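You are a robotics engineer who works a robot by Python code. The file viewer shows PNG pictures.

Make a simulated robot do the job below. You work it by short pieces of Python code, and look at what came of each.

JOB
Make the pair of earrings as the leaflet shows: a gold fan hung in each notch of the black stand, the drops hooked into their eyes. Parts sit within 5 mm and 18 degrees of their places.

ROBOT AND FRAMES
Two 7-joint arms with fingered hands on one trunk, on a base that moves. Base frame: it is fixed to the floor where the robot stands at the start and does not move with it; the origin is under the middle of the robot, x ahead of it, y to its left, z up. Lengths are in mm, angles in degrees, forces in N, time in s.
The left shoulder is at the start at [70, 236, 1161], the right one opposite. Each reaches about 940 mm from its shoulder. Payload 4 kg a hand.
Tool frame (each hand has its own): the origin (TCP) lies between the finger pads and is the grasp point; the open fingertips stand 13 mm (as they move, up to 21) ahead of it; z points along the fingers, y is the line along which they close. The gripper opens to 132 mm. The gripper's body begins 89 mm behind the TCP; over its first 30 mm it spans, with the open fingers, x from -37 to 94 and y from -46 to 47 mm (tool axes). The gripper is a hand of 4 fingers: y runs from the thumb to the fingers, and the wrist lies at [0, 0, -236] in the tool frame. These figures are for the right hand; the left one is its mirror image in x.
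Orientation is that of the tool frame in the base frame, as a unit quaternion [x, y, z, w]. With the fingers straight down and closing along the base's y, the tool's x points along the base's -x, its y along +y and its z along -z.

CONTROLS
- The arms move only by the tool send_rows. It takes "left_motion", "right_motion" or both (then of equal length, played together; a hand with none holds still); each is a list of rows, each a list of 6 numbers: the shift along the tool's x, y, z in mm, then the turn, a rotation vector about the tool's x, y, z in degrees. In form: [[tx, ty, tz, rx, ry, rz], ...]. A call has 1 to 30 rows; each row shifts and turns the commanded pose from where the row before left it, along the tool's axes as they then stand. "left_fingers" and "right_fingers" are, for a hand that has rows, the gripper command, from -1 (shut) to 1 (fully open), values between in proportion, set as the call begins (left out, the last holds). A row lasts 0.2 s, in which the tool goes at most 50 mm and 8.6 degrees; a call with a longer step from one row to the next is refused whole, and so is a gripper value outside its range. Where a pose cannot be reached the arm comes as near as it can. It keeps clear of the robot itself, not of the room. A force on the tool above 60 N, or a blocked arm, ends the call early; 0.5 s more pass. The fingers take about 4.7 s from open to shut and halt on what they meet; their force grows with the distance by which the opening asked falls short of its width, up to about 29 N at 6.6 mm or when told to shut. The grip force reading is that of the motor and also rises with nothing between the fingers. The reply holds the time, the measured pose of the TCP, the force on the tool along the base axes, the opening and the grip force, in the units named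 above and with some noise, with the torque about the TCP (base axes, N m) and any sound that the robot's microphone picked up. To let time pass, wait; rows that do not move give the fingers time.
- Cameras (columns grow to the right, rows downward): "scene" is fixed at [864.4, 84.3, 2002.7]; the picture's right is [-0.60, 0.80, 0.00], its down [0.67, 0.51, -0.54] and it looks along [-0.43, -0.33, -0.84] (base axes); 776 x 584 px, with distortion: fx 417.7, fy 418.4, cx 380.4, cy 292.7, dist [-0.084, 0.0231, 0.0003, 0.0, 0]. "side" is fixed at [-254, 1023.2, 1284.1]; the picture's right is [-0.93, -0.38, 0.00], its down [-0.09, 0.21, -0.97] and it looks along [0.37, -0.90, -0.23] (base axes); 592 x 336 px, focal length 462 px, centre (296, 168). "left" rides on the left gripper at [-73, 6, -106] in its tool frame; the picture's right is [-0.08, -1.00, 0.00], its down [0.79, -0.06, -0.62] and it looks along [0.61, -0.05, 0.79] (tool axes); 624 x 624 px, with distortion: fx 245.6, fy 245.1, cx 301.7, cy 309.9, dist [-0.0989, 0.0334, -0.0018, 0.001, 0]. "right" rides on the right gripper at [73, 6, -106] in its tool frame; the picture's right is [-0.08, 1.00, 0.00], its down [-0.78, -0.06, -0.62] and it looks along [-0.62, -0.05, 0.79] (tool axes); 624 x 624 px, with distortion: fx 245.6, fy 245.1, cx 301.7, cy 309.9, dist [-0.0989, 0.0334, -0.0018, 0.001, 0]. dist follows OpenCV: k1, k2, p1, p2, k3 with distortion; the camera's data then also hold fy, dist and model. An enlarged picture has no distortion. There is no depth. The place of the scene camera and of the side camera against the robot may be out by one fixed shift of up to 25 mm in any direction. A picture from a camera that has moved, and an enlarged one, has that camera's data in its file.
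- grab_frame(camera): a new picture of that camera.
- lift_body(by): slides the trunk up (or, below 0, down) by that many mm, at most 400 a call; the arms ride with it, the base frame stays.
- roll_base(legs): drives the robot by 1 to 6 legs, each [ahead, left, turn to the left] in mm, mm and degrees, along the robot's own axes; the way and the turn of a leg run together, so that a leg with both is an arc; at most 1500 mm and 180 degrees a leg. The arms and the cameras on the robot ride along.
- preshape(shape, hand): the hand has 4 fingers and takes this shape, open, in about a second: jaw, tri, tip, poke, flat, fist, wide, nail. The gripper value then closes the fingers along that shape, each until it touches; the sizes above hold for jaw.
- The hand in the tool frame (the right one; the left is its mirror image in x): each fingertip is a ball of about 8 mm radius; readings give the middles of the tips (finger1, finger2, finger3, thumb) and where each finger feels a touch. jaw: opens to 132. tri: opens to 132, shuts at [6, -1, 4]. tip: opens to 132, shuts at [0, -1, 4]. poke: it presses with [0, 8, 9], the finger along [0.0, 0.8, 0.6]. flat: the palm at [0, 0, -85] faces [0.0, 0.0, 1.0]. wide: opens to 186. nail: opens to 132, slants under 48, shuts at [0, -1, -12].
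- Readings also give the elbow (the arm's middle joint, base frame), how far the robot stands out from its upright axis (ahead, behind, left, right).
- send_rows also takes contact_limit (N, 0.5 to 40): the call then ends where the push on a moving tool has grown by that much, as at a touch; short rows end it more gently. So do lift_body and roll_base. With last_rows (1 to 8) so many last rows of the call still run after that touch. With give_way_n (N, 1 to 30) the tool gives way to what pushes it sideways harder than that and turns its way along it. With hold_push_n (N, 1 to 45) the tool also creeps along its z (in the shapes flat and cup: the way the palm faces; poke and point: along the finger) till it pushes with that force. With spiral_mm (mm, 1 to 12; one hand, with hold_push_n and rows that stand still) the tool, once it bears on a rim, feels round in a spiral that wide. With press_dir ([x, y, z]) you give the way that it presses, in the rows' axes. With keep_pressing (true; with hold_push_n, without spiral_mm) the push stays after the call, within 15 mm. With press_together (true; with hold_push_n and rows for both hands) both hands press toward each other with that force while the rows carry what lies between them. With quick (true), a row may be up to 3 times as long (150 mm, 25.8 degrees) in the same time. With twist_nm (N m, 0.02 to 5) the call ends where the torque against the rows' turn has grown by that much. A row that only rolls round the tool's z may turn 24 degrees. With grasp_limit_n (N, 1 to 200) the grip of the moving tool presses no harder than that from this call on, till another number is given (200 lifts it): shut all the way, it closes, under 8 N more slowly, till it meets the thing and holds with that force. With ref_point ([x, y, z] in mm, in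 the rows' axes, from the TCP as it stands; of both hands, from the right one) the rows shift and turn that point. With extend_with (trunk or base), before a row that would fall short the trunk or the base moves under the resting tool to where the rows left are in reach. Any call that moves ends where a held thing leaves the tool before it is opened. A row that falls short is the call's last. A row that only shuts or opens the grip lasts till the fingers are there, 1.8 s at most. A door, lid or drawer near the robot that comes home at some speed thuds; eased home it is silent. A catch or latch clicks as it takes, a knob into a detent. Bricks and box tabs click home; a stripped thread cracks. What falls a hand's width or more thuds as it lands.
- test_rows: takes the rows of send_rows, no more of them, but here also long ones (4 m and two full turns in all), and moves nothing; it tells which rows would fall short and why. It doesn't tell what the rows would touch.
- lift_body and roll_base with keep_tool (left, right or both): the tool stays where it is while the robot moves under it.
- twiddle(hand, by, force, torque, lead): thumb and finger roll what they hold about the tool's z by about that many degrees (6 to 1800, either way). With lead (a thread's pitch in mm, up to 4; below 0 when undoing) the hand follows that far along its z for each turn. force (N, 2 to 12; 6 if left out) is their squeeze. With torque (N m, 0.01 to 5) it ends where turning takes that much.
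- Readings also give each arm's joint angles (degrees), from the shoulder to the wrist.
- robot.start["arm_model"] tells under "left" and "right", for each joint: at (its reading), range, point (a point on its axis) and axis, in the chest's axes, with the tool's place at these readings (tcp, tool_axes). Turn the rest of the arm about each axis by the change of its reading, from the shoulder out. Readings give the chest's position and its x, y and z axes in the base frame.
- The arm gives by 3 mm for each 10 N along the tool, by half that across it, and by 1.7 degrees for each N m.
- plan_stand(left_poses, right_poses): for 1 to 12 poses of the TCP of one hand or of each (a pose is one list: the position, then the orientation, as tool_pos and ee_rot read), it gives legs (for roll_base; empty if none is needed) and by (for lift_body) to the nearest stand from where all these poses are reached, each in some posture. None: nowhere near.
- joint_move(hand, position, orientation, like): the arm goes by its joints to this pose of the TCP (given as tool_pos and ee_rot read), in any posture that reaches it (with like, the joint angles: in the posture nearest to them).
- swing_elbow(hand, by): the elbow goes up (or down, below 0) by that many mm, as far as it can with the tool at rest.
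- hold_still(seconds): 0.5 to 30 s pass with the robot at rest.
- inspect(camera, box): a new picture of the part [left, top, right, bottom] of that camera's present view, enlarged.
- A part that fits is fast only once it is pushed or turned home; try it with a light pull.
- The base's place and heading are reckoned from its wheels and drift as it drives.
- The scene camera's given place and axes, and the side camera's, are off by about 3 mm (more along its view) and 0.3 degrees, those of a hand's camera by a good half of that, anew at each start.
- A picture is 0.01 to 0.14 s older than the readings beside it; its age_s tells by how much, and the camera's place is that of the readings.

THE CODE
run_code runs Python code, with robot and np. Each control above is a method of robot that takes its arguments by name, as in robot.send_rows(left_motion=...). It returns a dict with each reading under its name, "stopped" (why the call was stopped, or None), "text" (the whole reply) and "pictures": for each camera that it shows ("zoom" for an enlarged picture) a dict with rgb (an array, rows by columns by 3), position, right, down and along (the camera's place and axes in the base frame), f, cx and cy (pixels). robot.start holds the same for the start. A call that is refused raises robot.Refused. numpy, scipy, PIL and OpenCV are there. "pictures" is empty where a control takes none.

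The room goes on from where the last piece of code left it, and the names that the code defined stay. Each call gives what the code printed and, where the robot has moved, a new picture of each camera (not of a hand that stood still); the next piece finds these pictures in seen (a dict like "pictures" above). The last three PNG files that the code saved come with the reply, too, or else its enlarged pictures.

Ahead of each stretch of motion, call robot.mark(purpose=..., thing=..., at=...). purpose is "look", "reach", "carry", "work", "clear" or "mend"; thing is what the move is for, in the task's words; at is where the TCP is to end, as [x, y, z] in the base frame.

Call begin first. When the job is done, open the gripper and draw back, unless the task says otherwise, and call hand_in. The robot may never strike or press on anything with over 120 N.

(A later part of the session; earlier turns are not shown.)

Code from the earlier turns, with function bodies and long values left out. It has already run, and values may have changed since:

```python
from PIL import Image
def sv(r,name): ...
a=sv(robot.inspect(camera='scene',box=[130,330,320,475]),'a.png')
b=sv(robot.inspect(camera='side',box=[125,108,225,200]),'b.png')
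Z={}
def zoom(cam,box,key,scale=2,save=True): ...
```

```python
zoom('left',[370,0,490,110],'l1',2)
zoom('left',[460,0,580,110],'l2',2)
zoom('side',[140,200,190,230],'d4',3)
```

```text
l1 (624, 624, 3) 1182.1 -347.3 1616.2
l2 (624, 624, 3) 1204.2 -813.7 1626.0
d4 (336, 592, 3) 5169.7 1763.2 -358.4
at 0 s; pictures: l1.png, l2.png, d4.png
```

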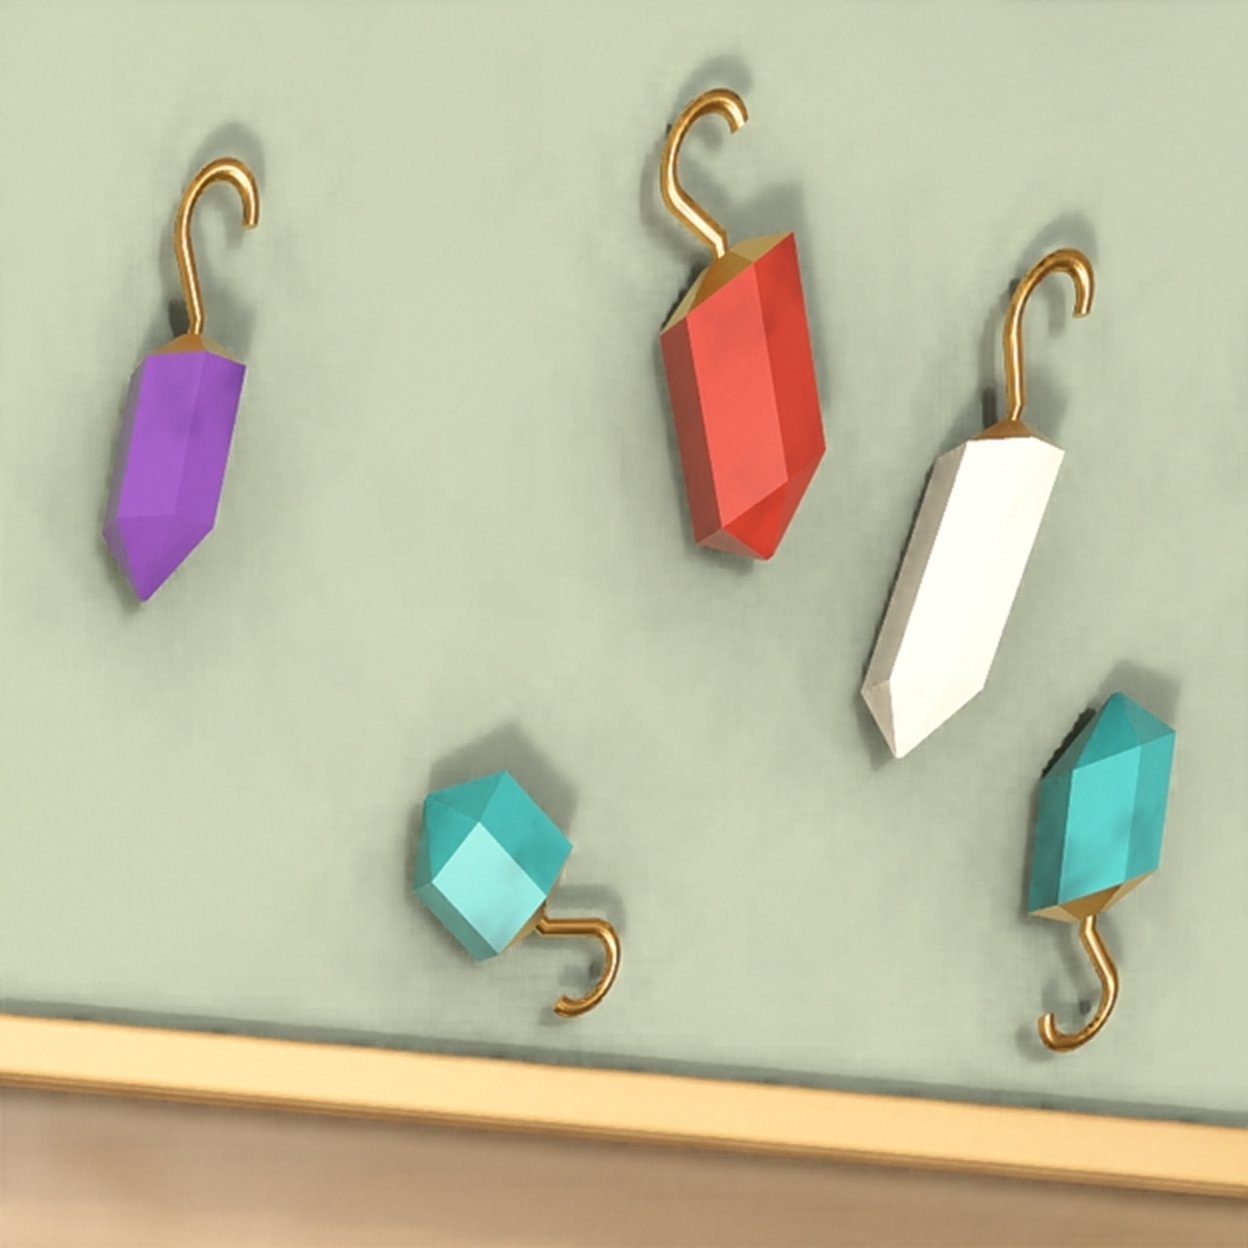

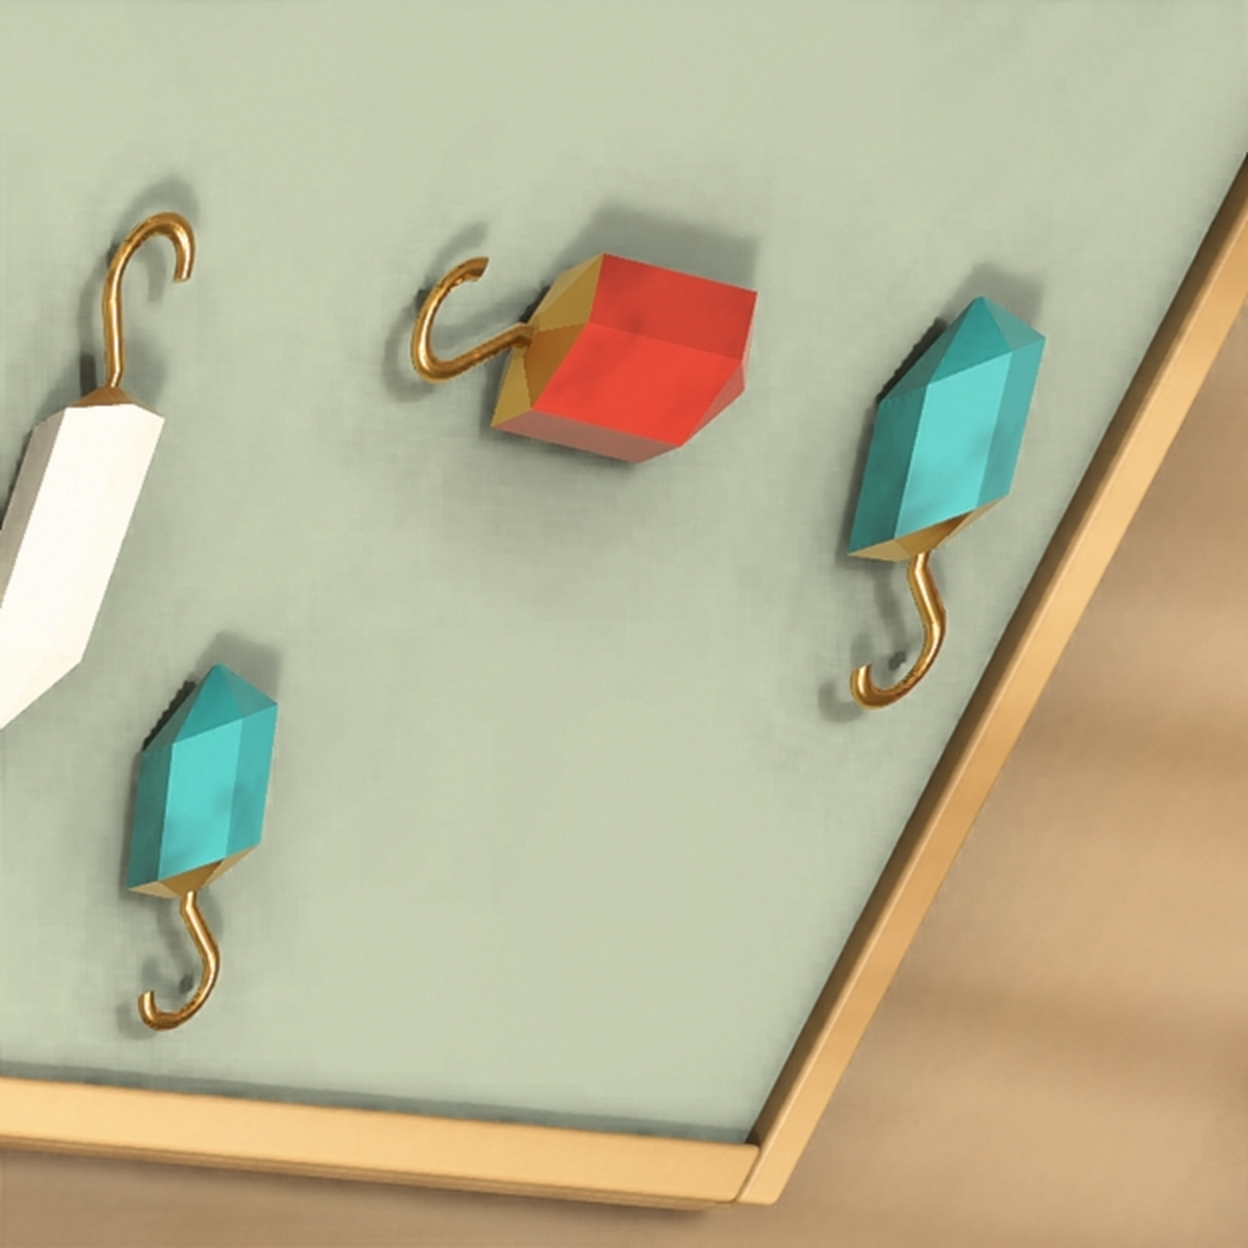

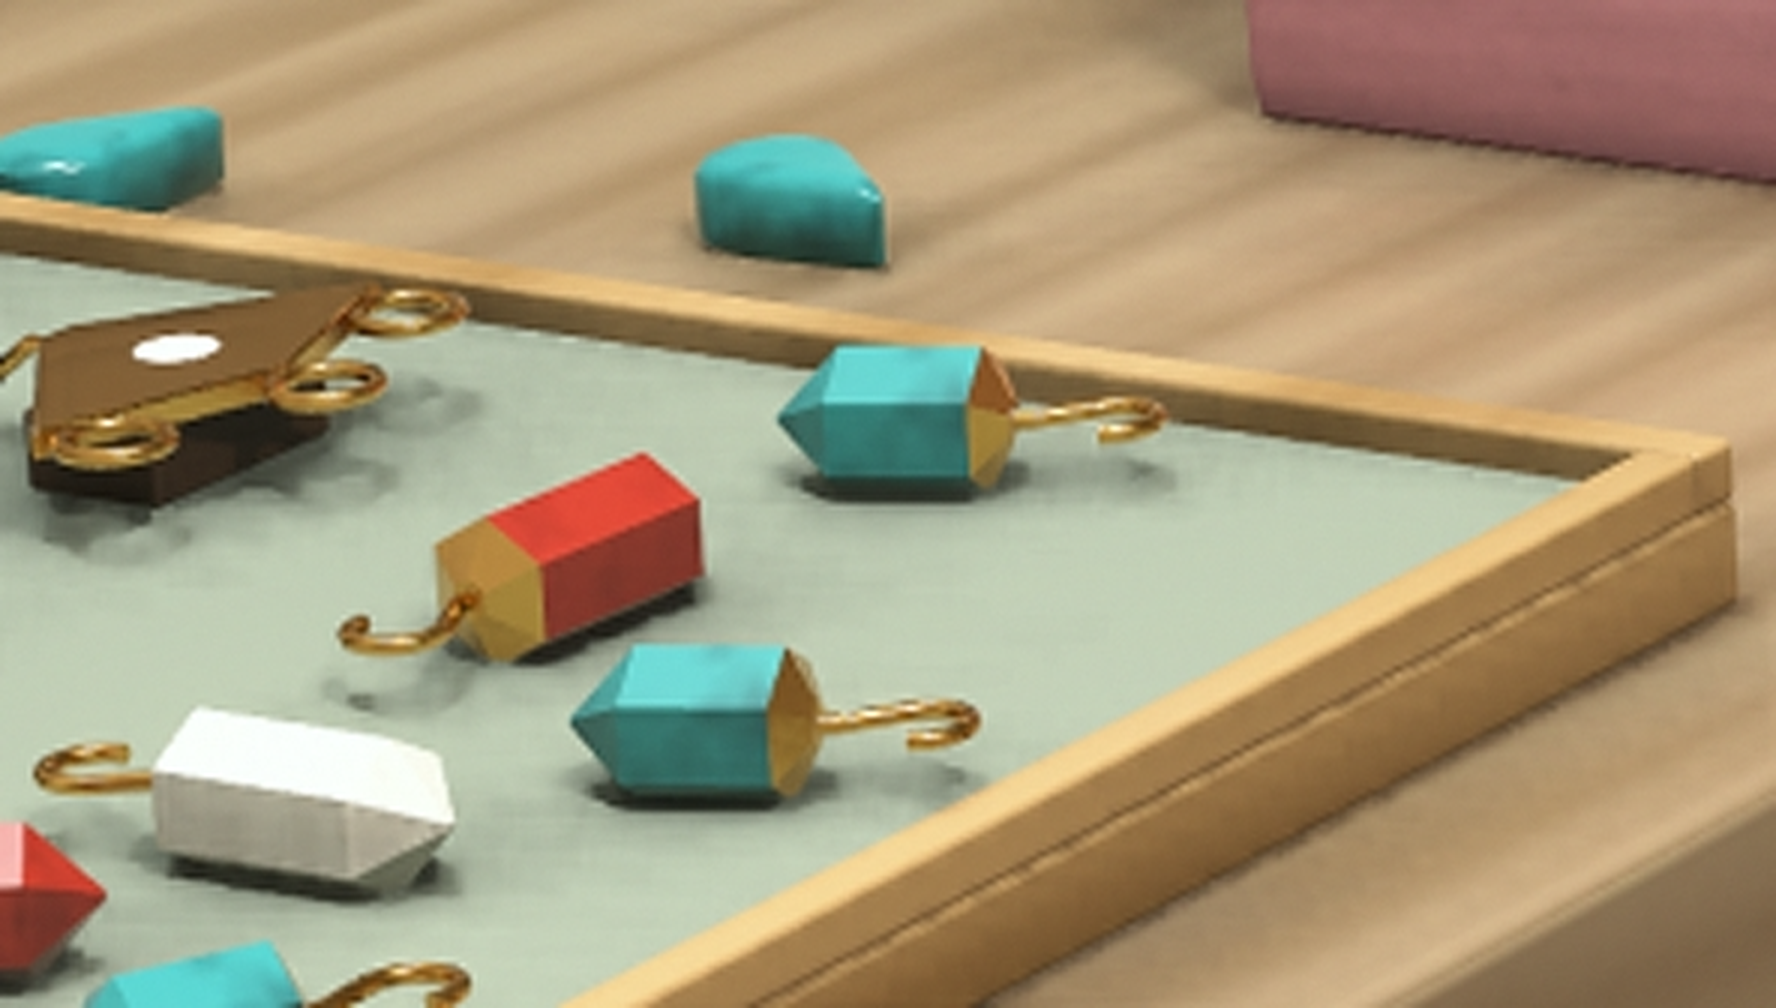

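```python
from scipy.spatial.transform import Rotation as Rot
from scipy.optimize import least_squares
np.set_printoptions(precision=2,suppress=True,linewidth=160)
SC={'s1':2,'s2':2,'d1':3,'d2':3,'d3':3,'d4':3,'r1':2,'l1':2,'l2':2}
obs={
'T1tip':dict(s1=(558,283),l2=(981,297),d4=(779,417),d1=(1567,316)),
'T1end':dict(s1=(621,121),l2=(864,667),d4=(1099,434),r1=(193,418)),
'T1root':dict(s1=(590,163),l2=(921,555),d4=(1016,419),r1=(190,470)),
'T2tip':dict(s1=(1004,374),l2=(218,664),l1=(1119,692),d4=(572,720)),
'T2end':dict(s1=(1063,210),l2=(148,992),l1=(1048,1015),d4=(908,740),r1=(662,186)),
'T2root':dict(s1=(1031,252),l2=(189,893),d4=(820,722),r1=(651,242)),
'R1tip':dict(s1=(690,320),r1=(363,515)),
'R1root':dict(s1=(812,429),l2=(532,333),d4=(477,598),r1=(526,513)),
'R1end':dict(s1=(836,481),l2=(487,266),r1=(570,533),d4=(365,622)),
'R2tip':dict(s1=(1211,584),s2=(750,121),l1=(767,558),d1=(1206,569)),
'R2root':dict(s1=(1220,757),s2=(758,290),l1=(722,253),d1=(1016,585)),
'R2end':dict(s1=(1198,812),l1=(737,127),r1=(1032,541)),
'T3tip':dict(s1=(1449,596),d1=(1176,664)),
'T3root':dict(s1=(1393,480),l1=(540,924),d1=(1318,630),r1=(1115,174)),
'T3end':dict(s1=(1386,422),l1=(558,1004),r1=(1086,131),d1=(1380,628)),
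'Wtip':dict(s1=(1142,423),l1=(898,757),d4=(453,822),r1=(836,299)),
'Wend':dict(s1=(1008,585),l1=(1081,315),l2=(181,280),r1=(775,501),d4=(128,752)),
'Ptip':dict(s2=(1143,352),l1=(143,601),d1=(902,742)),
'Pend':dict(s2=(1034,487),l1=(250,225),d1=(760,709)),
'T4tip':dict(s1=(132,749),d1=(1110,217),r1=(134,1047)),
'T4root':dict(s1=(168,875),d1=(986,236),r1=(226,1086)),
'T4end':dict(s1=(163,935),r1=(241,1114)),
'FAdot':dict(s1=(452,585),r1=(304,827),d4=(177,348),d1=(1245,276)),
'FAr0':dict(s1=(394,469),r1=(199,787),d4=(411,311)),
'FAr1':dict(s1=(508,507),r1=(309,747),d4=(329,385)),
'FAr2':dict(s1=(576,611),r1=(415,770),d4=(113,445)),
'FBr0':dict(s2=(882,731),d2=(1252,436)),
'FBr1':dict(s2=(1003,773),d2=(1081,576)),
'FBr2':dict(s2=(1083,888),d2=(705,679)),
'FBc0':dict(s2=(848,752),d2=(1212,381)),
'FBc2':dict(s2=(1080,934),d2=(568,664)),
'post':dict(s1=(857,994),s2=(404,522),d3=(829,330)),
'endA':dict(s2=(81,272),d3=(1356,213)),
'endB':dict(s2=(739,791),d3=(264,544)),
'nA':dict(s2=(167,341),d3=(1212,256)),
'nB':dict(s2=(646,717),d3=(428,494)),
'corner':dict(l2=(757,1147),d4=(1635,452),r1=(75,135)),
}
def camR(p): return np.array([p['right'],p['down'],p['along']]).T
def ray(p,uv,s,d=np.zeros(6)):
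    u=(uv[0]+.5)/s-.5; v=(uv[1]+.5)/s-.5
    w=Rot.from_rotvec(np.radians(d[3:])).apply(camR(p)@np.array([(u-p['cx'])/p['f'],(v-p['cy'])/p['f'],1]))
    return p['position']+d[:3], w/np.linalg.norm(w)
def tri(rs):
    A=sum(np.eye(3)-np.outer(w,w) for o,w in rs); b=sum((np.eye(3)-np.outer(w,w))@o for o,w in rs)
    X=np.linalg.solve(A,b); return X,[ (X-o)-w*((X-o)@w) for o,w in rs]
def unpack(x): return {'s':x[0:6]+np.r_[x[24:27],0,0,0],'d':x[6:12]+np.r_[x[27:30],0,0,0],'l':x[12:18],'r':x[18:24]}
def res(x):
    D=unpack(x); out=[]
    for k,o in obs.items():
        X,e=tri([ray(Z[c],uv,SC[c],D[c[0]]) for c,uv in o.items()]); out+=list(np.ravel(e)/0.3)
    sg=np.r_[[3]*3,[.3]*3,[3]*3,[.3]*3,[1.7]*3,[.17]*3,[1.7]*3,[.17]*3,[12]*6]
    return np.r_[out,x/sg]
sol=least_squares(res,np.zeros(30)); D=unpack(sol.x); print(D,sol.cost)
P={}
for k,o in obs.items():
    X,e=tri([ray(Z[c],uv,SC[c],D[c[0]]) for c,uv in o.items()]); P[k]=X; print(k,X,np.linalg.norm(e,axis=1))
```

```text
{'s': array([ -9.5 , -10.33, -14.44,   0.23,  -0.43,  -0.12]), 'd': array([-12.8 ,  -8.18, -12.12,   0.01,  -0.23,   0.15]), 'l': array([-0.49, -0.84,  0.74,  0.04,  0.03, -0.35]), 'r': array([ 0.92,  1.19, -0.23, -0.13,  0.22,  0.27])} 139.22179220133793
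T1tip [628.82 -79.27 818.48] [0.25 0.33 0.2  0.21]
T1end [599.09 -86.94 818.67] [0.22 0.3  0.32 0.63]
T1root [608.63 -87.05 818.93] [0.16 0.3  0.43 0.8 ]
T2tip [593.25  -5.71 818.58] [0.47 0.08 0.26 0.17]
T2end [563.41 -12.95 818.51] [0.17 0.06 0.15 0.23 0.5 ]
T2root [573.03 -13.36 818.64] [0.13 0.18 0.19 0.35]
R1tip [620.14 -56.16 819.4 ] [0.1 0.1]
R1root [621.87 -27.84 818.91] [0.42 0.14 0.61 0.26]
R1end [626.61 -19.34 818.78] [0.42 0.25 0.07 0.2 ]
R2tip [601.11  44.23 818.84] [0.1  0.17 0.16 0.08]
R2root [624.12  60.93 818.93] [0.22 0.09 0.22 0.22]
R2end [634.    62.8  818.16] [0.25 0.25 0.48]
T3tip [577.53  78.92 818.82] [0.07 0.07]
T3root [566.87  59.97 819.03] [0.58 0.16 0.32 0.23]
T3end [559.5   53.99 818.36] [0.36 0.03 0.37 0.14]
Wtip [585.61  19.19 818.6 ] [0.09 0.26 0.21 0.16]
Wend [622.89  15.59 818.77] [0.1  0.08 0.12 0.02 0.12]
Ptip [591.71 121.3  819.68] [0.1  0.14 0.07]
Pend [622.13 117.44 819.18] [0.12 0.16 0.06]
T4tip [737.45 -91.63 819.47] [0.09 0.08 0.1 ]
T4root [749.13 -73.32 819.93] [0.74 0.2  0.81]
T4end [757.45 -68.82 818.79] [0.01 0.01]
FAdot [682.85 -62.64 823.95] [0.07 0.04 0.1  0.09]
FAr0 [673.16 -82.77 822.56] [0.15 0.3  0.26]
FAr1 [666.03 -62.79 822.33] [0.11 0.14 0.17]
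FAr2 [672.96 -42.57 822.04] [0.26 0.18 0.29]
FBr0 [671.38 116.98 822.87] [0.31 0.31]
FBr1 [664.31 136.97 822.62] [0.22 0.22]
FBr2 [671.12 157.15 822.89] [0.28 0.28]
FBc0 [677.63 113.83 824.14] [0.04 0.04]
FBc2 [677.54 160.34 824.01] [0.33 0.33]
post [712.23  37.05 957.16] [0.17 0.09 0.11]
endA [712.44 -24.93 953.4 ] [0.31 0.31]
endB [711.83  99.13 953.71] [0.14 0.14]
nA [712.63  -7.88 953.41] [0.06 0.06]
nB [711.78  82.09 953.75] [0.03 0.03]
corner [ 553.28 -107.14  815.  ] [1.46 1.82 3.14]
at 0 s; pictures: none, as the robot has not moved
```

```python
obs.pop('corner',None)
flat=[k for k in obs if k[0] in 'TRWP']
def res(x):
    D=unpack(x); out=[]; zz=[]
    for k,o in obs.items():
        X,e=tri([ray(Z[c],uv,SC[c],D[c[0]]) for c,uv in o.items()]); out+=list(np.ravel(e)/0.25)
        if k in flat: zz.append(X[2])
    sg=np.r_[[3]*3,[.3]*3,[3]*3,[.3]*3,[1.7]*3,[.17]*3,[1.7]*3,[.17]*3,[12]*6]
    return np.r_[out,x/sg,(np.array(zz)-np.mean(zz))/0.3]
sol=least_squares(res,np.zeros(30)); D=unpack(sol.x); print(D,sol.cost)
for k,o in obs.items():
    X,e=tri([ray(Z[c],uv,SC[c],D[c[0]]) for c,uv in o.items()]); P[k]=X; print(k,X,np.linalg.norm(e,axis=1))
def onplane(c,uv,p0,n):
    o,w=ray(Z[c],uv,SC[c],D[c[0]]); n=np.array(n,float); return o+w*((np.array(p0)-o)@n)/(w@n)
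zf=P['FBr1'][2]
print('plate')
for uv in [(848,752),(985,792),(1080,934),(916,942),(902,929)]: print(onplane('s2',uv,[0,0,zf+1.5],[0,0,1])-P['FBr1'])
for uv in [(359,487),(494,528),(569,653),(412,658),(398,646)]: print(onplane('s1',uv,[0,0,zf+1.5],[0,0,1])-P['FAr1'])
print('ring',[onplane('s2',uv,[0,0,zf],[0,0,1])-P['FBr1'] for uv in [(971,773),(980,773),(1027,773),(1036,773)]])
print('fan hook')
for uv in [(630,490),(580,532),(535,568),(510,573),(470,558),(430,510),(408,445),(420,395),(455,368),(482,370)]: print(onplane('d2',uv,P['FBr1'],[0,1,0])-P['FBr1'])
print('block')
for uv in [(592,740),(790,775),(1113,634)]: print([onplane('d2',uv,[0,0,z],[0,0,1]) for z in (808,810,812)])
for uv in [(863,857),(982,953)]: print(onplane('s2',uv,[0,0,zf-1.5],[0,0,1]))
print('drop R2')
zd=np.mean([P[k][2] for k in flat]); print(zd)
ax=P['R2root']-P['R2tip']; ax[2]=0; ax/=np.linalg.norm(ax); sd=np.array([ax[1],-ax[0],0])
for uv in [(722,253),(719,238),(675,200),(667,180),(672,140),(695,106),(720,96),(738,108),(740,120),(737,128),(767,558)]:
    q=onplane('l1',uv,[0,0,zd],[0,0,1])-P['R2root']; print(uv,round(q@ax,2),round(q@sd,2))
for uv in [(1211,584),(1180,618),(1248,612),(1186,737),(1254,735),(1220,757),(1222,768),(1243,805),(1243,822),(1222,837),(1202,826),(1198,812)]:
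    q=onplane('s1',uv,[0,0,zd],[0,0,1])-P['R2root']; print(uv,round(q@ax,2),round(q@sd,2))
```

```text
{'s': array([ -0.97,  -5.62, -14.1 ,   0.05,  -0.14,  -0.07]), 'd': array([ -6.6 ,  -6.93, -12.65,  -0.27,   0.15,   0.17]), 'l': array([ 0.13,  0.13,  0.39,  0.  , -0.05, -0.16]), 'r': array([0.02, 0.11, 0.11, 0.1 , 0.08, 0.1 ])} 45.23323266005789
T1tip [631.1  -78.59 818.04] [0.07 0.18 0.19 0.23]
T1end [601.14 -86.38 818.14] [0.3  0.08 0.3  0.09]
T1root [610.71 -86.5  818.35] [0.23 0.1  0.09 0.16]
T2tip [595.32  -4.94 818.11] [0.36 0.07 0.24 0.1 ]
T2end [565.33 -12.16 818.17] [0.24 0.11 0.01 0.13 0.07]
T2root [574.94 -12.57 818.24] [0.25 0.14 0.06 0.13]
R1tip [622.06 -55.57 818.25] [0.03 0.03]
R1root [623.95 -27.12 818.24] [0.35 0.26 0.51 0.2 ]
R1end [628.69 -18.6  818.08] [0.34 0.23 0.11 0.14]
R2tip [603.09  45.03 818.13] [0.09 0.18 0.13 0.11]
R2root [626.11  61.76 817.99] [0.24 0.09 0.26 0.25]
R2end [636.03  63.78 817.87] [0.09 0.42 0.5 ]
T3tip [579.44  79.8  818.14] [0.04 0.04]
T3root [568.69  60.95 818.66] [0.46 0.3  0.25 0.04]
T3end [561.31  54.95 818.03] [0.21 0.11 0.11 0.25]
Wtip [587.53  20.06 818.12] [0.16 0.17 0.16 0.11]
Wend [624.94  16.43 818.1 ] [0.18 0.06 0.1  0.12 0.08]
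Ptip [593.52 122.19 818.72] [0.11 0.12 0.06]
Pend [624.   118.33 818.02] [0.08 0.15 0.1 ]
T4tip [739.91 -91.26 818.26] [0.28 0.13 0.34]
T4root [751.64 -72.9  818.67] [0.47 0.29 0.55]
T4end [759.96 -68.38 817.95] [0.29 0.29]
FAdot [685.15 -62.08 822.98] [0.1  0.12 0.08 0.16]
FAr0 [675.38 -82.29 821.63] [0.07 0.07 0.03]
FAr1 [668.23 -62.23 821.42] [0.08 0.09 0.07]
FAr2 [675.18 -41.95 821.09] [0.25 0.16 0.34]
FBr0 [673.31 117.9  821.33] [0.17 0.17]
FBr1 [666.19 137.93 821.06] [0.06 0.06]
FBr2 [672.98 158.13 821.21] [0.08 0.08]
FBc0 [679.58 114.75 822.56] [0.1 0.1]
FBc2 [679.41 161.33 822.27] [0.13 0.13]
post [715.08  38.36 955.46] [0.13 0.13 0.01]
endA [715.4  -23.73 951.97] [0.17 0.17]
endB [714.55 100.56 951.75] [0.13 0.13]
nA [715.55  -6.65 951.9 ] [0.06 0.06]
nB [714.53  83.48 951.86] [0.02 0.02]
plate
[ 13.45 -23.1    1.5 ]
[ 4.54 -1.03  1.5 ]
[13.17 23.29  1.5 ]
[30.86  1.76  1.5 ]
[30.64 -1.18  1.5 ]
[ 13.53 -23.12   1.14]
[4.61 0.3  1.14]
[13.4  23.38  1.14]
[30.66  1.8   1.14]
[30.56 -1.37  1.14]
ring [array([ 3.26, -4.43, -0.  ]), array([ 2.33, -3.2 , -0.  ]), array([-2.52,  3.25, -0.  ]), array([-3.44,  4.48, -0.  ])]
fan hook
[33.1  -0.    0.17]
[37.2  -0.   -2.95]
[40.89 -0.   -5.65]
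[42.82 -0.   -6.24]
[45.75  0.   -5.78]
[48.41 -0.   -3.3 ]
[49.57 -0.    0.43]
[48.26 -0.    3.61]
[45.38 -0.    5.65]
[43.35 -0.    5.82]
block
[array([699.01, 142.57, 808.  ]), array([694.86, 146.34, 810.  ]), array([690.72, 150.11, 812.  ])]
[array([684.71, 142.29, 808.  ]), array([680.63, 146.06, 810.  ]), array([676.55, 149.83, 812.  ])]
[array([684.51, 118.76, 808.  ]), array([680.43, 122.64, 810.  ]), array([676.36, 126.51, 812.  ])]
[691.2  125.71 819.56]
[691.31 149.66 819.56]
drop R2
818.1951662318006
(722, 253) 0.1 0.17
(719, 238) 1.48 0.11
(675, 200) 7.19 -3.71
(667, 180) 9.23 -4.18
(672, 140) 11.98 -3.02
(695, 106) 13.15 -0.2
(720, 96) 12.39 2.42
(738, 108) 10.38 4.02
(740, 120) 9.35 4.04
(737, 128) 8.92 3.62
(767, 558) -28.41 -0.16
(1211, 584) -28.43 0.09
(1180, 618) -22.64 5.85
(1248, 612) -23.84 -6.24
(1186, 737) -2.95 5.68
(1254, 735) -3.47 -6.26
(1220, 757) 0.23 -0.12
(1222, 768) 2.02 -0.39
(1243, 805) 7.98 -3.76
(1243, 822) 10.73 -3.62
(1222, 837) 13.21 0.15
(1202, 826) 11.49 3.55
(1198, 812) 9.24 4.14
at 0 s; pictures: none, as the robot has not moved
```

```python
import cv2
p=zoom('right',[180,315,225,375],'a',2); Image.fromarray(p['rgb'][::-1,::-1]).resize((1248,1248),Image.LANCZOS).save('a.png')
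p=zoom('right',[215,325,270,378],'b',2); Image.fromarray(p['rgb'][::-1,::-1]).resize((1248,1248),Image.LANCZOS).save('b.png')
p=zoom('side',[85,30,185,135],'c',3)
```

```text
a (624, 624, 3) 2457.7 1329.0 -52.1
b (624, 624, 3) 2697.8 973.1 -154.9
c (336, 592, 3) 1477.0 811.2 441.6
at 0 s; pictures: a.png, b.png, c.png
```

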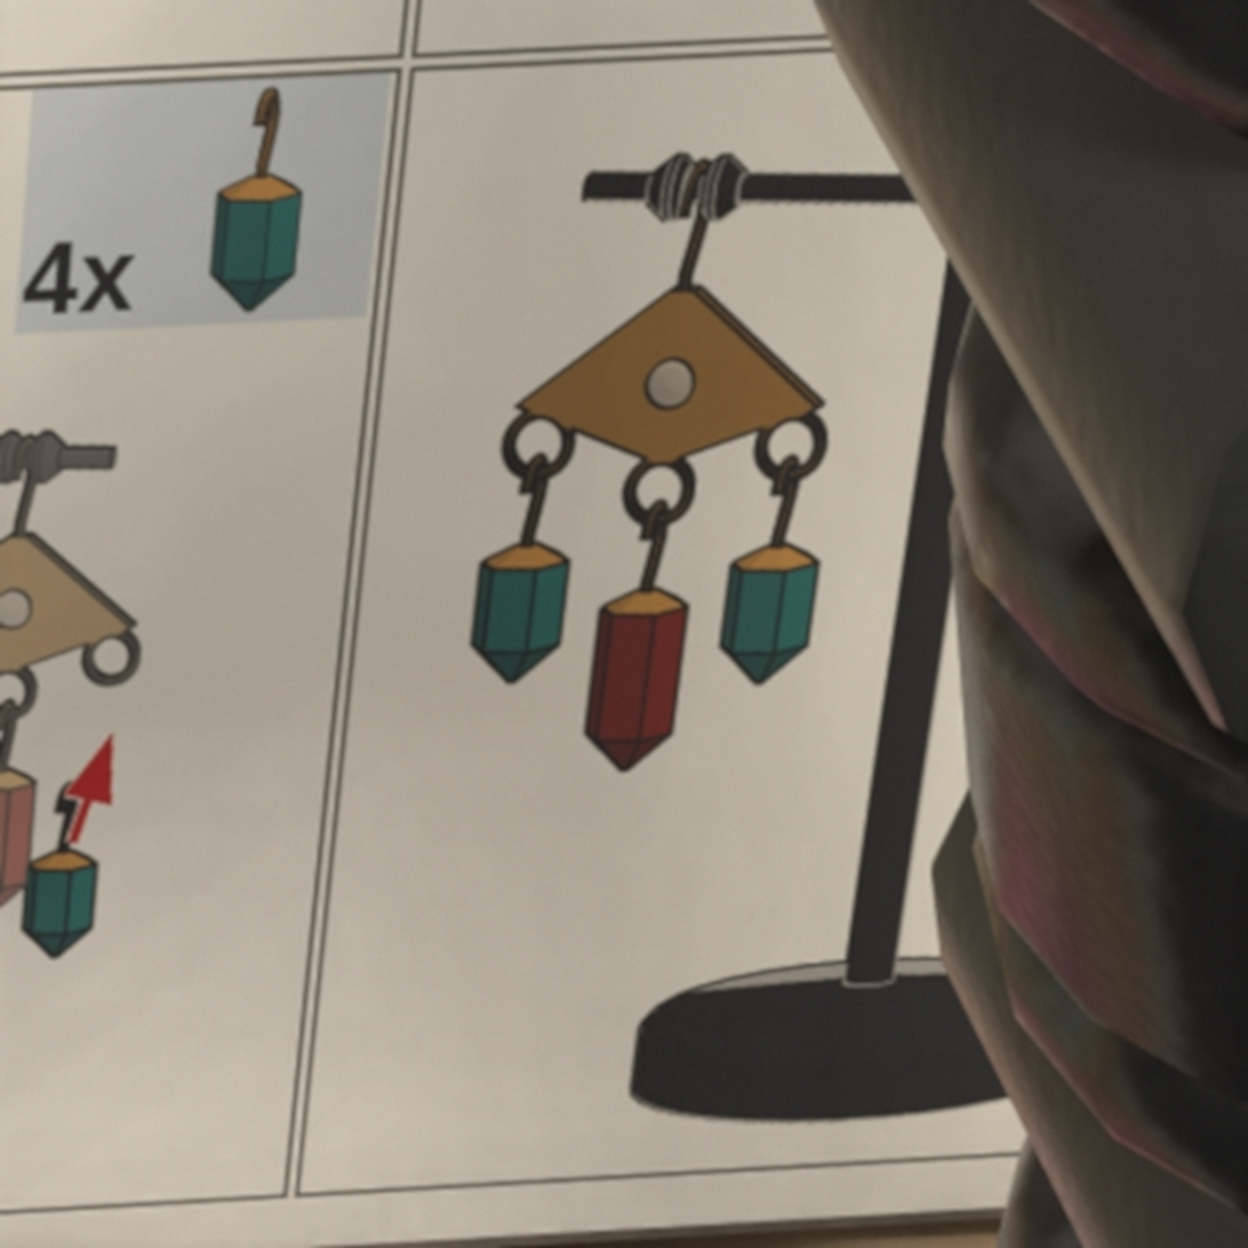

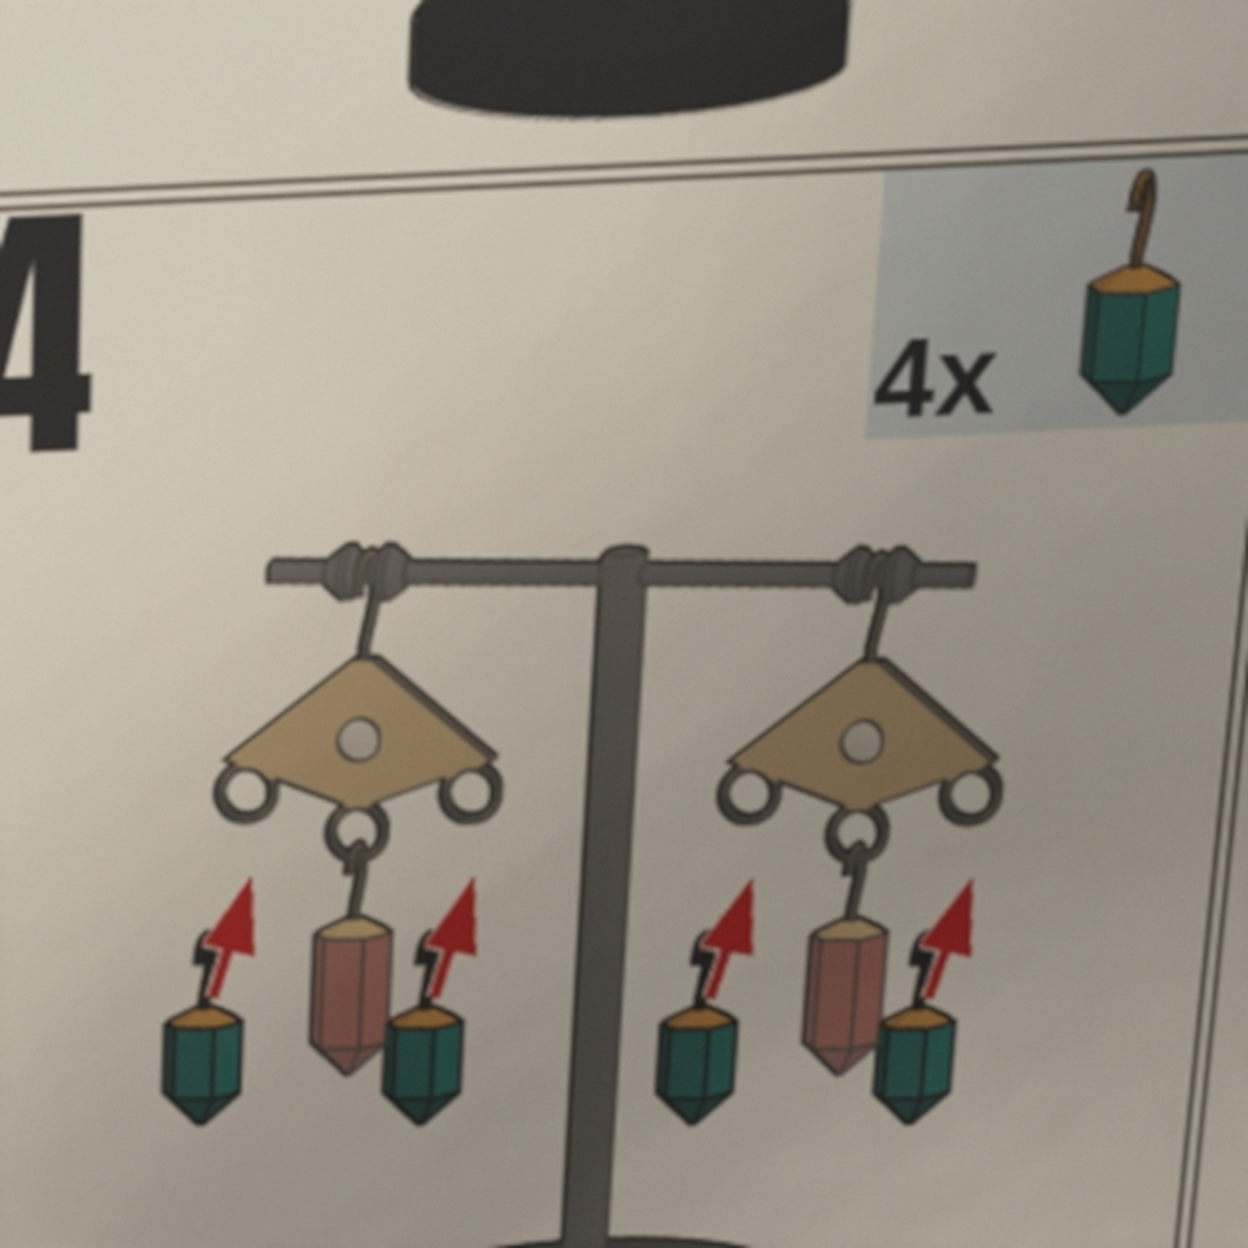

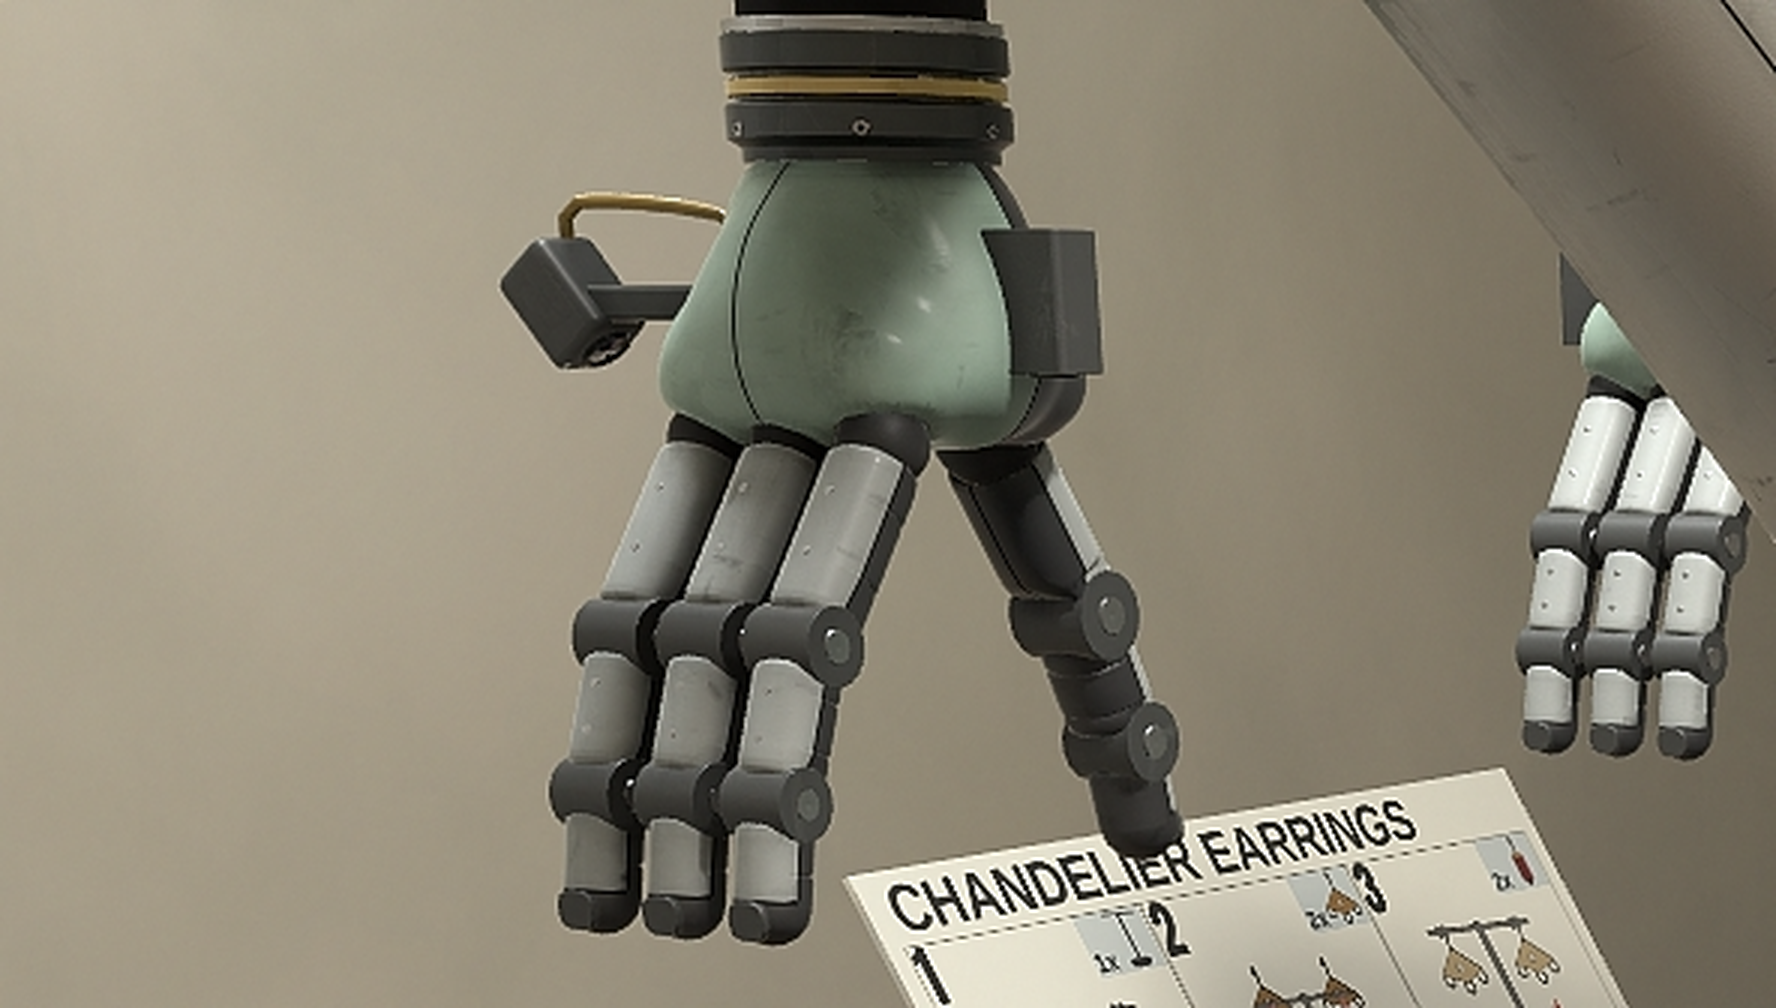

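```python
AM=robot.start['arm_model']; S=robot.start
def fk(h,q,chest):
    m=AM[h]; R=np.eye(3); t=np.zeros(3); pts=[]
    for i in range(7):
        a=np.array(m['axis'][i]); p=np.array(m['point'][i]); pts.append(R@p+t+chest)
        Ri=Rot.from_rotvec(a/np.linalg.norm(a)*np.radians(q[i]-m['at'][i])).as_matrix()
        t=R@(p-Ri@p)+t; R=R@Ri
    return R@np.array(m['tcp'])+t+chest, R@np.array(m['tool_axes']).T, pts
def ik(h,p,R,chest,q0=None,n=6):
    m=AM[h]; lo,hi=np.array(m['range']).T; mid=(lo+hi)/2; best=None; rng=np.random.default_rng(0)
    for k in range(n):
        x0=np.clip(q0 if (k==0 and q0 is not None) else lo+(hi-lo)*rng.uniform(.15,.85,7),lo+1,hi-1)
        def f(q):
            a,b,_=fk(h,q,chest); return np.r_[a-p,np.degrees(Rot.from_matrix(b@R.T).as_rotvec())*3,((q-mid)/(hi-lo)*2)**3*1.0]
        s=least_squares(f,x0,bounds=(lo,hi),max_nfev=60)
        if best is None or s.cost<best.cost: best=s
    return best.x,np.linalg.norm(best.fun[:6])
def Rx(a): return Rot.from_euler('x',a,degrees=True).as_matrix()
def Ry(a): return Rot.from_euler('y',a,degrees=True).as_matrix()
def Rz(a): return Rot.from_euler('z',a,degrees=True).as_matrix()
DOWN=np.diag([-1.,1,-1]); DOWNX=np.diag([1.,-1,-1])  # DOWNX: tool x = +X
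poses={'LfanPick':('left',[680,138,826],Ry(-15)@DOWN),'LfanHang':('left',[712,83,918],Rz(-10)@Ry(-90)@DOWN),
'RfanPick':('right',[682,-62,826],Ry(-15)@DOWNX),'RfanHang':('right',[712,-7,918],Rz(10)@Ry(-90)@DOWNX)}
for k in ['R1','R2','T1','T2','T3','T4']:
    a=P[k+'root']-P[k+'tip']; yaw=np.degrees(np.arctan2(a[1],a[0])); print(k,yaw,np.linalg.norm(a))
    poses[k]=('left',(P[k+'root']+P[k+'tip'])/2+[0,0,6],Rz(yaw)@DOWNX)
for y in (-27,103):
  for phi in (70,30):
    poses['hang%d_%d'%(y,phi)]=('left',[700,y,895],Rz(30)@Rx(15)@Ry(phi-90)@Rx(-90)@DOWNX)
import time; t=time.time()
for ch in ([3,0,1160],[103,0,1160]):
  print(ch)
  for k,(h,p,R) in poses.items():
    q,e=ik(h,np.array(p,float),R,np.array(ch,float),n=3); print(k,q.round(0),round(e,1),fk(h,q,np.array(ch))[2][3].round(0),R[:,2])
print(time.time()-t)
for uv in [(748,312),(610,583),(330,8)]: 
    pass
zoom('scene',[230,280,530,584],'tb',1.5); SC['tb']=1.5
```

```text
R1 86.21481749203599 28.513550259388957
R2 36.00765802565525 28.462726593778225
T1 -158.8109856777365 21.87113950247749
T2 -159.48891201045046 21.761916733518305
T3 -119.69432228465988 21.710844836598877
T4 57.42324467233223 21.793931579604667
[3, 0, 1160]
LfanPick [ 100.   20. -115.   75.  -63.    2. -123.] 0.0 [ 403.  326. 1207.] [ 0.26  0.   -0.97]
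LfanHang [ 17.  17. -38. 102.  25. -24. 105.] 0.0 [192. 317. 844.] [ 0.98 -0.17 -0.  ]
RfanPick [  95.   10. -106.   66.  -70.   -2. -123.] 0.1 [ 416. -269. 1182.] [ 0.26  0.   -0.97]
RfanHang [ 24.  12. -51.  96.  37. -26. 103.] 0.0 [ 230. -282.  854.] [ 0.98  0.17 -0.  ]
R1 [  98.  -11. -119.   48.  -72.   27.  147.] 0.0 [ 404.  141. 1195.] [ 0.  0. -1.]
R2 [ 103.    5. -122.   69.  -66.   23.  101.] 0.0 [ 412.  241. 1226.] [ 0.  0. -1.]
T1 [ 101.  -20. -133.   44.  -62.   40.  -89.] 0.0 [ 386.   95. 1201.] [ 0.  0. -1.]
T2 [  77.  -13. -147.    2.   84.  115.   29.] 61.9 [ 390.  139. 1062.] [ 0.  0. -1.]
T3 [ 75. -23. 147.   2. -84. 115. -91.] 68.2 [ 379.  115. 1054.] [ 0.  0. -1.]
T4 [ 75. -23.  -7.  12.  -9. -80.   0.] 27.3 [ 385.   96. 1107.] [ 0.  0. -1.]
hang-27_70 [ 58.  36. -71.  86. -17.   7.  41.] 0.0 [ 329.  413. 1010.] [ 0.48 -0.84 -0.26]
hang-27_30 [ 37.  19. -28.  82. -48.  -5. -24.] 0.0 [293. 337. 913.] [ 0.48 -0.84 -0.26]
hang103_70 [ 37.  35. -28.  81. -50.   9.  19.] 0.0 [271. 421. 944.] [ 0.48 -0.84 -0.26]
hang103_30 [ 73.  50. -96.  86.   0.  21.  13.] 0.0 [ 303.  483. 1085.] [ 0.48 -0.84 -0.26]
[103, 0, 1160]
LfanPick [  24.    3.  -20.  106.   15. -115.   96.] 0.0 [340. 245. 857.] [ 0.26  0.   -0.97]
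LfanHang [  5.  22. -43. 119.  36. -25.  96.] 0.0 [225. 346. 835.] [ 0.98 -0.17 -0.  ]
RfanPick [  30.    2.  -34.  101.   24. -114.  100.] 0.0 [ 367. -230.  873.] [ 0.26  0.   -0.97]
RfanHang [ 10.  12. -52. 112.  44. -25.  88.] 0.0 [ 251. -285.  825.] [ 0.98  0.17 -0.  ]
R1 [ 102.    1. -112.   82.  -70.   15.  168.] 0.0 [ 512.  209. 1220.] [ 0.  0. -1.]
R2 [ 107.   14. -119.   97.  -64.   14.  118.] 0.0 [ 502.  292. 1249.] [ 0.  0. -1.]
T1 [ 105.   -8. -118.   77.  -64.   21.  -73.] 0.0 [ 502.  161. 1237.] [ 0.  0. -1.]
T2 [  81.  -13. -147.   18.   84.  115.   37.] 100.3 [ 495.  138. 1080.] [ 0.  0. -1.]
T3 [  84.   -3. -147.   30.   84.  115.   72.] 120.3 [ 511.  202. 1099.] [ 0.  0. -1.]
T4 [  52.  -23.  -22.   51.   14. -106.  -15.] 1.9 [436.  89. 989.] [ 0.  0. -1.]
hang-27_70 [ 55.  46. -77. 107.  -9.  -4.  44.] 0.0 [ 388.  465. 1015.] [ 0.48 -0.84 -0.26]
hang-27_30 [ 25.  28. -30. 105. -42. -11. -16.] 0.0 [326. 385. 887.] [ 0.48 -0.84 -0.26]
hang103_70 [ 43.  60. -62. 107. -15.  11.  41.] 0.0 [ 315.  523. 1028.] [ 0.48 -0.84 -0.26]
hang103_30 [ 21.  45. -24. 105. -42.   6. -12.] 0.0 [289. 472. 934.] [ 0.48 -0.84 -0.26]
5.636720180511475
tb (584, 776, 3) 767.8 388.6 23.5
at 0 s; pictures: tb.png
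```

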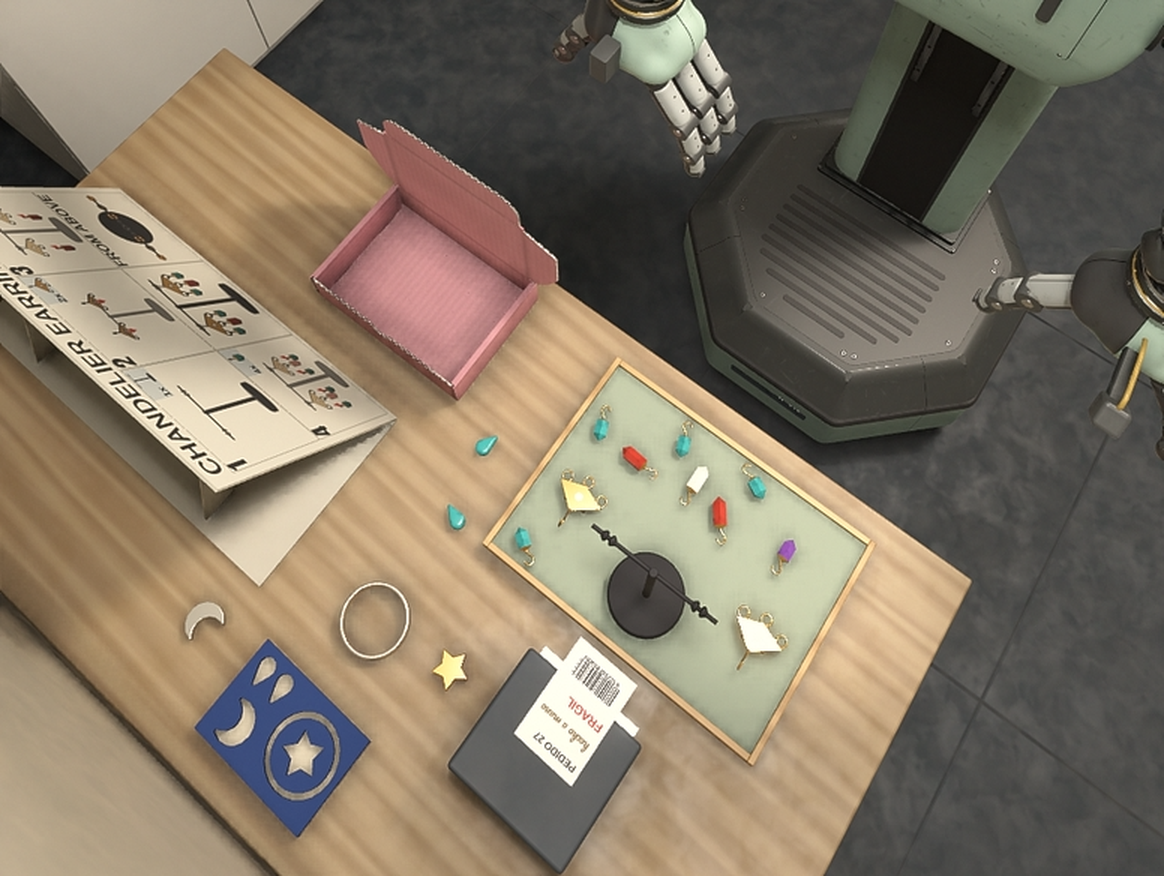

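```python
zoom('side',[30,125,260,290],'sb',3); SC['sb']=3
Z['stb']=Z['tb']; SC['stb']=1.5; Z['dsb']=Z['sb']; SC['dsb']=3
def T(**o):
    X,e=tri([ray(Z[c],uv,SC[c],D[c[0]]) for c,uv in o.items()]); return X,np.linalg.norm(e,axis=1)
print('rim top outer corner',T(d4=(1729,441),l2=(777,1203),r1=(38,133)))
print('rim top inner corner',T(d4=(1635,452),l2=(757,1147),r1=(78,173)))
print('floor inner corner',T(d4=(1635,480),l2=(745,1140)))
X=T(d4=(1729,441),l2=(777,1203),r1=(38,133))[0]
print('table',onplane('d4',(1738,597),X,[1,-1,0]),onplane('d4',(1732,500),X,[1,-1,0]))
for uv in [(970,580),(825,875),(224,48)]: print('table',onplane('stb',uv,[0,0,800],[0,0,1]))
for uv in [(618,359),(874,544),(752,765),(484,543)]: print('tray',onplane('stb',uv,[0,0,X[2]],[0,0,1]))
print('base',[onplane('s2',uv,[0,0,820],[0,0,1]) for uv in [(159,630),(571,650),(370,415),(362,877)]])
print('base top',T(s2=(365,638),d1=(672,406)))
print('post r',np.linalg.norm(onplane('s2',(379,522),[0,0,955],[0,0,1])-onplane('s2',(429,522),[0,0,955],[0,0,1])))
zoom('scene',[408,488,436,509],'snB',2);SC['snB']=2
```

```text
sb (336, 592, 3) 939.9 602.8 87.6
rim top outer corner (array([ 551.17, -113.17,  815.23]), array([0.85, 0.49, 1.27]))
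rim top inner corner (array([ 557.2 , -106.54,  815.52]), array([0.51, 0.41, 0.46]))
floor inner corner (array([ 557.66, -105.91,  813.19]), array([0.33, 0.33]))
table [ 551.58 -112.75  800.74] [ 551.66 -112.68  810.11]
table [519.42 274.21 800.  ]
table [796.35 279.8  800.  ]
table [ 528.49 -722.78  800.  ]
tray [ 552.96 -111.24  815.23]
tray [550.11 185.22 815.23]
tray [768.49 187.94 815.23]
tray [ 770.6  -109.44  815.23]
base [array([735.13,   8.91, 820.  ]), array([694.72,  67.88, 820.  ]), array([684.92,  18.31, 820.  ]), array([745.11,  59.14, 820.  ])]
base top (array([715.55,  38.43, 827.6 ]), array([0.1, 0.1]))
post r 7.749633759104326
snB (584, 776, 3) 6041.6 -226.5 -2741.1
at 0 s; pictures: sb.png, snB.png
```

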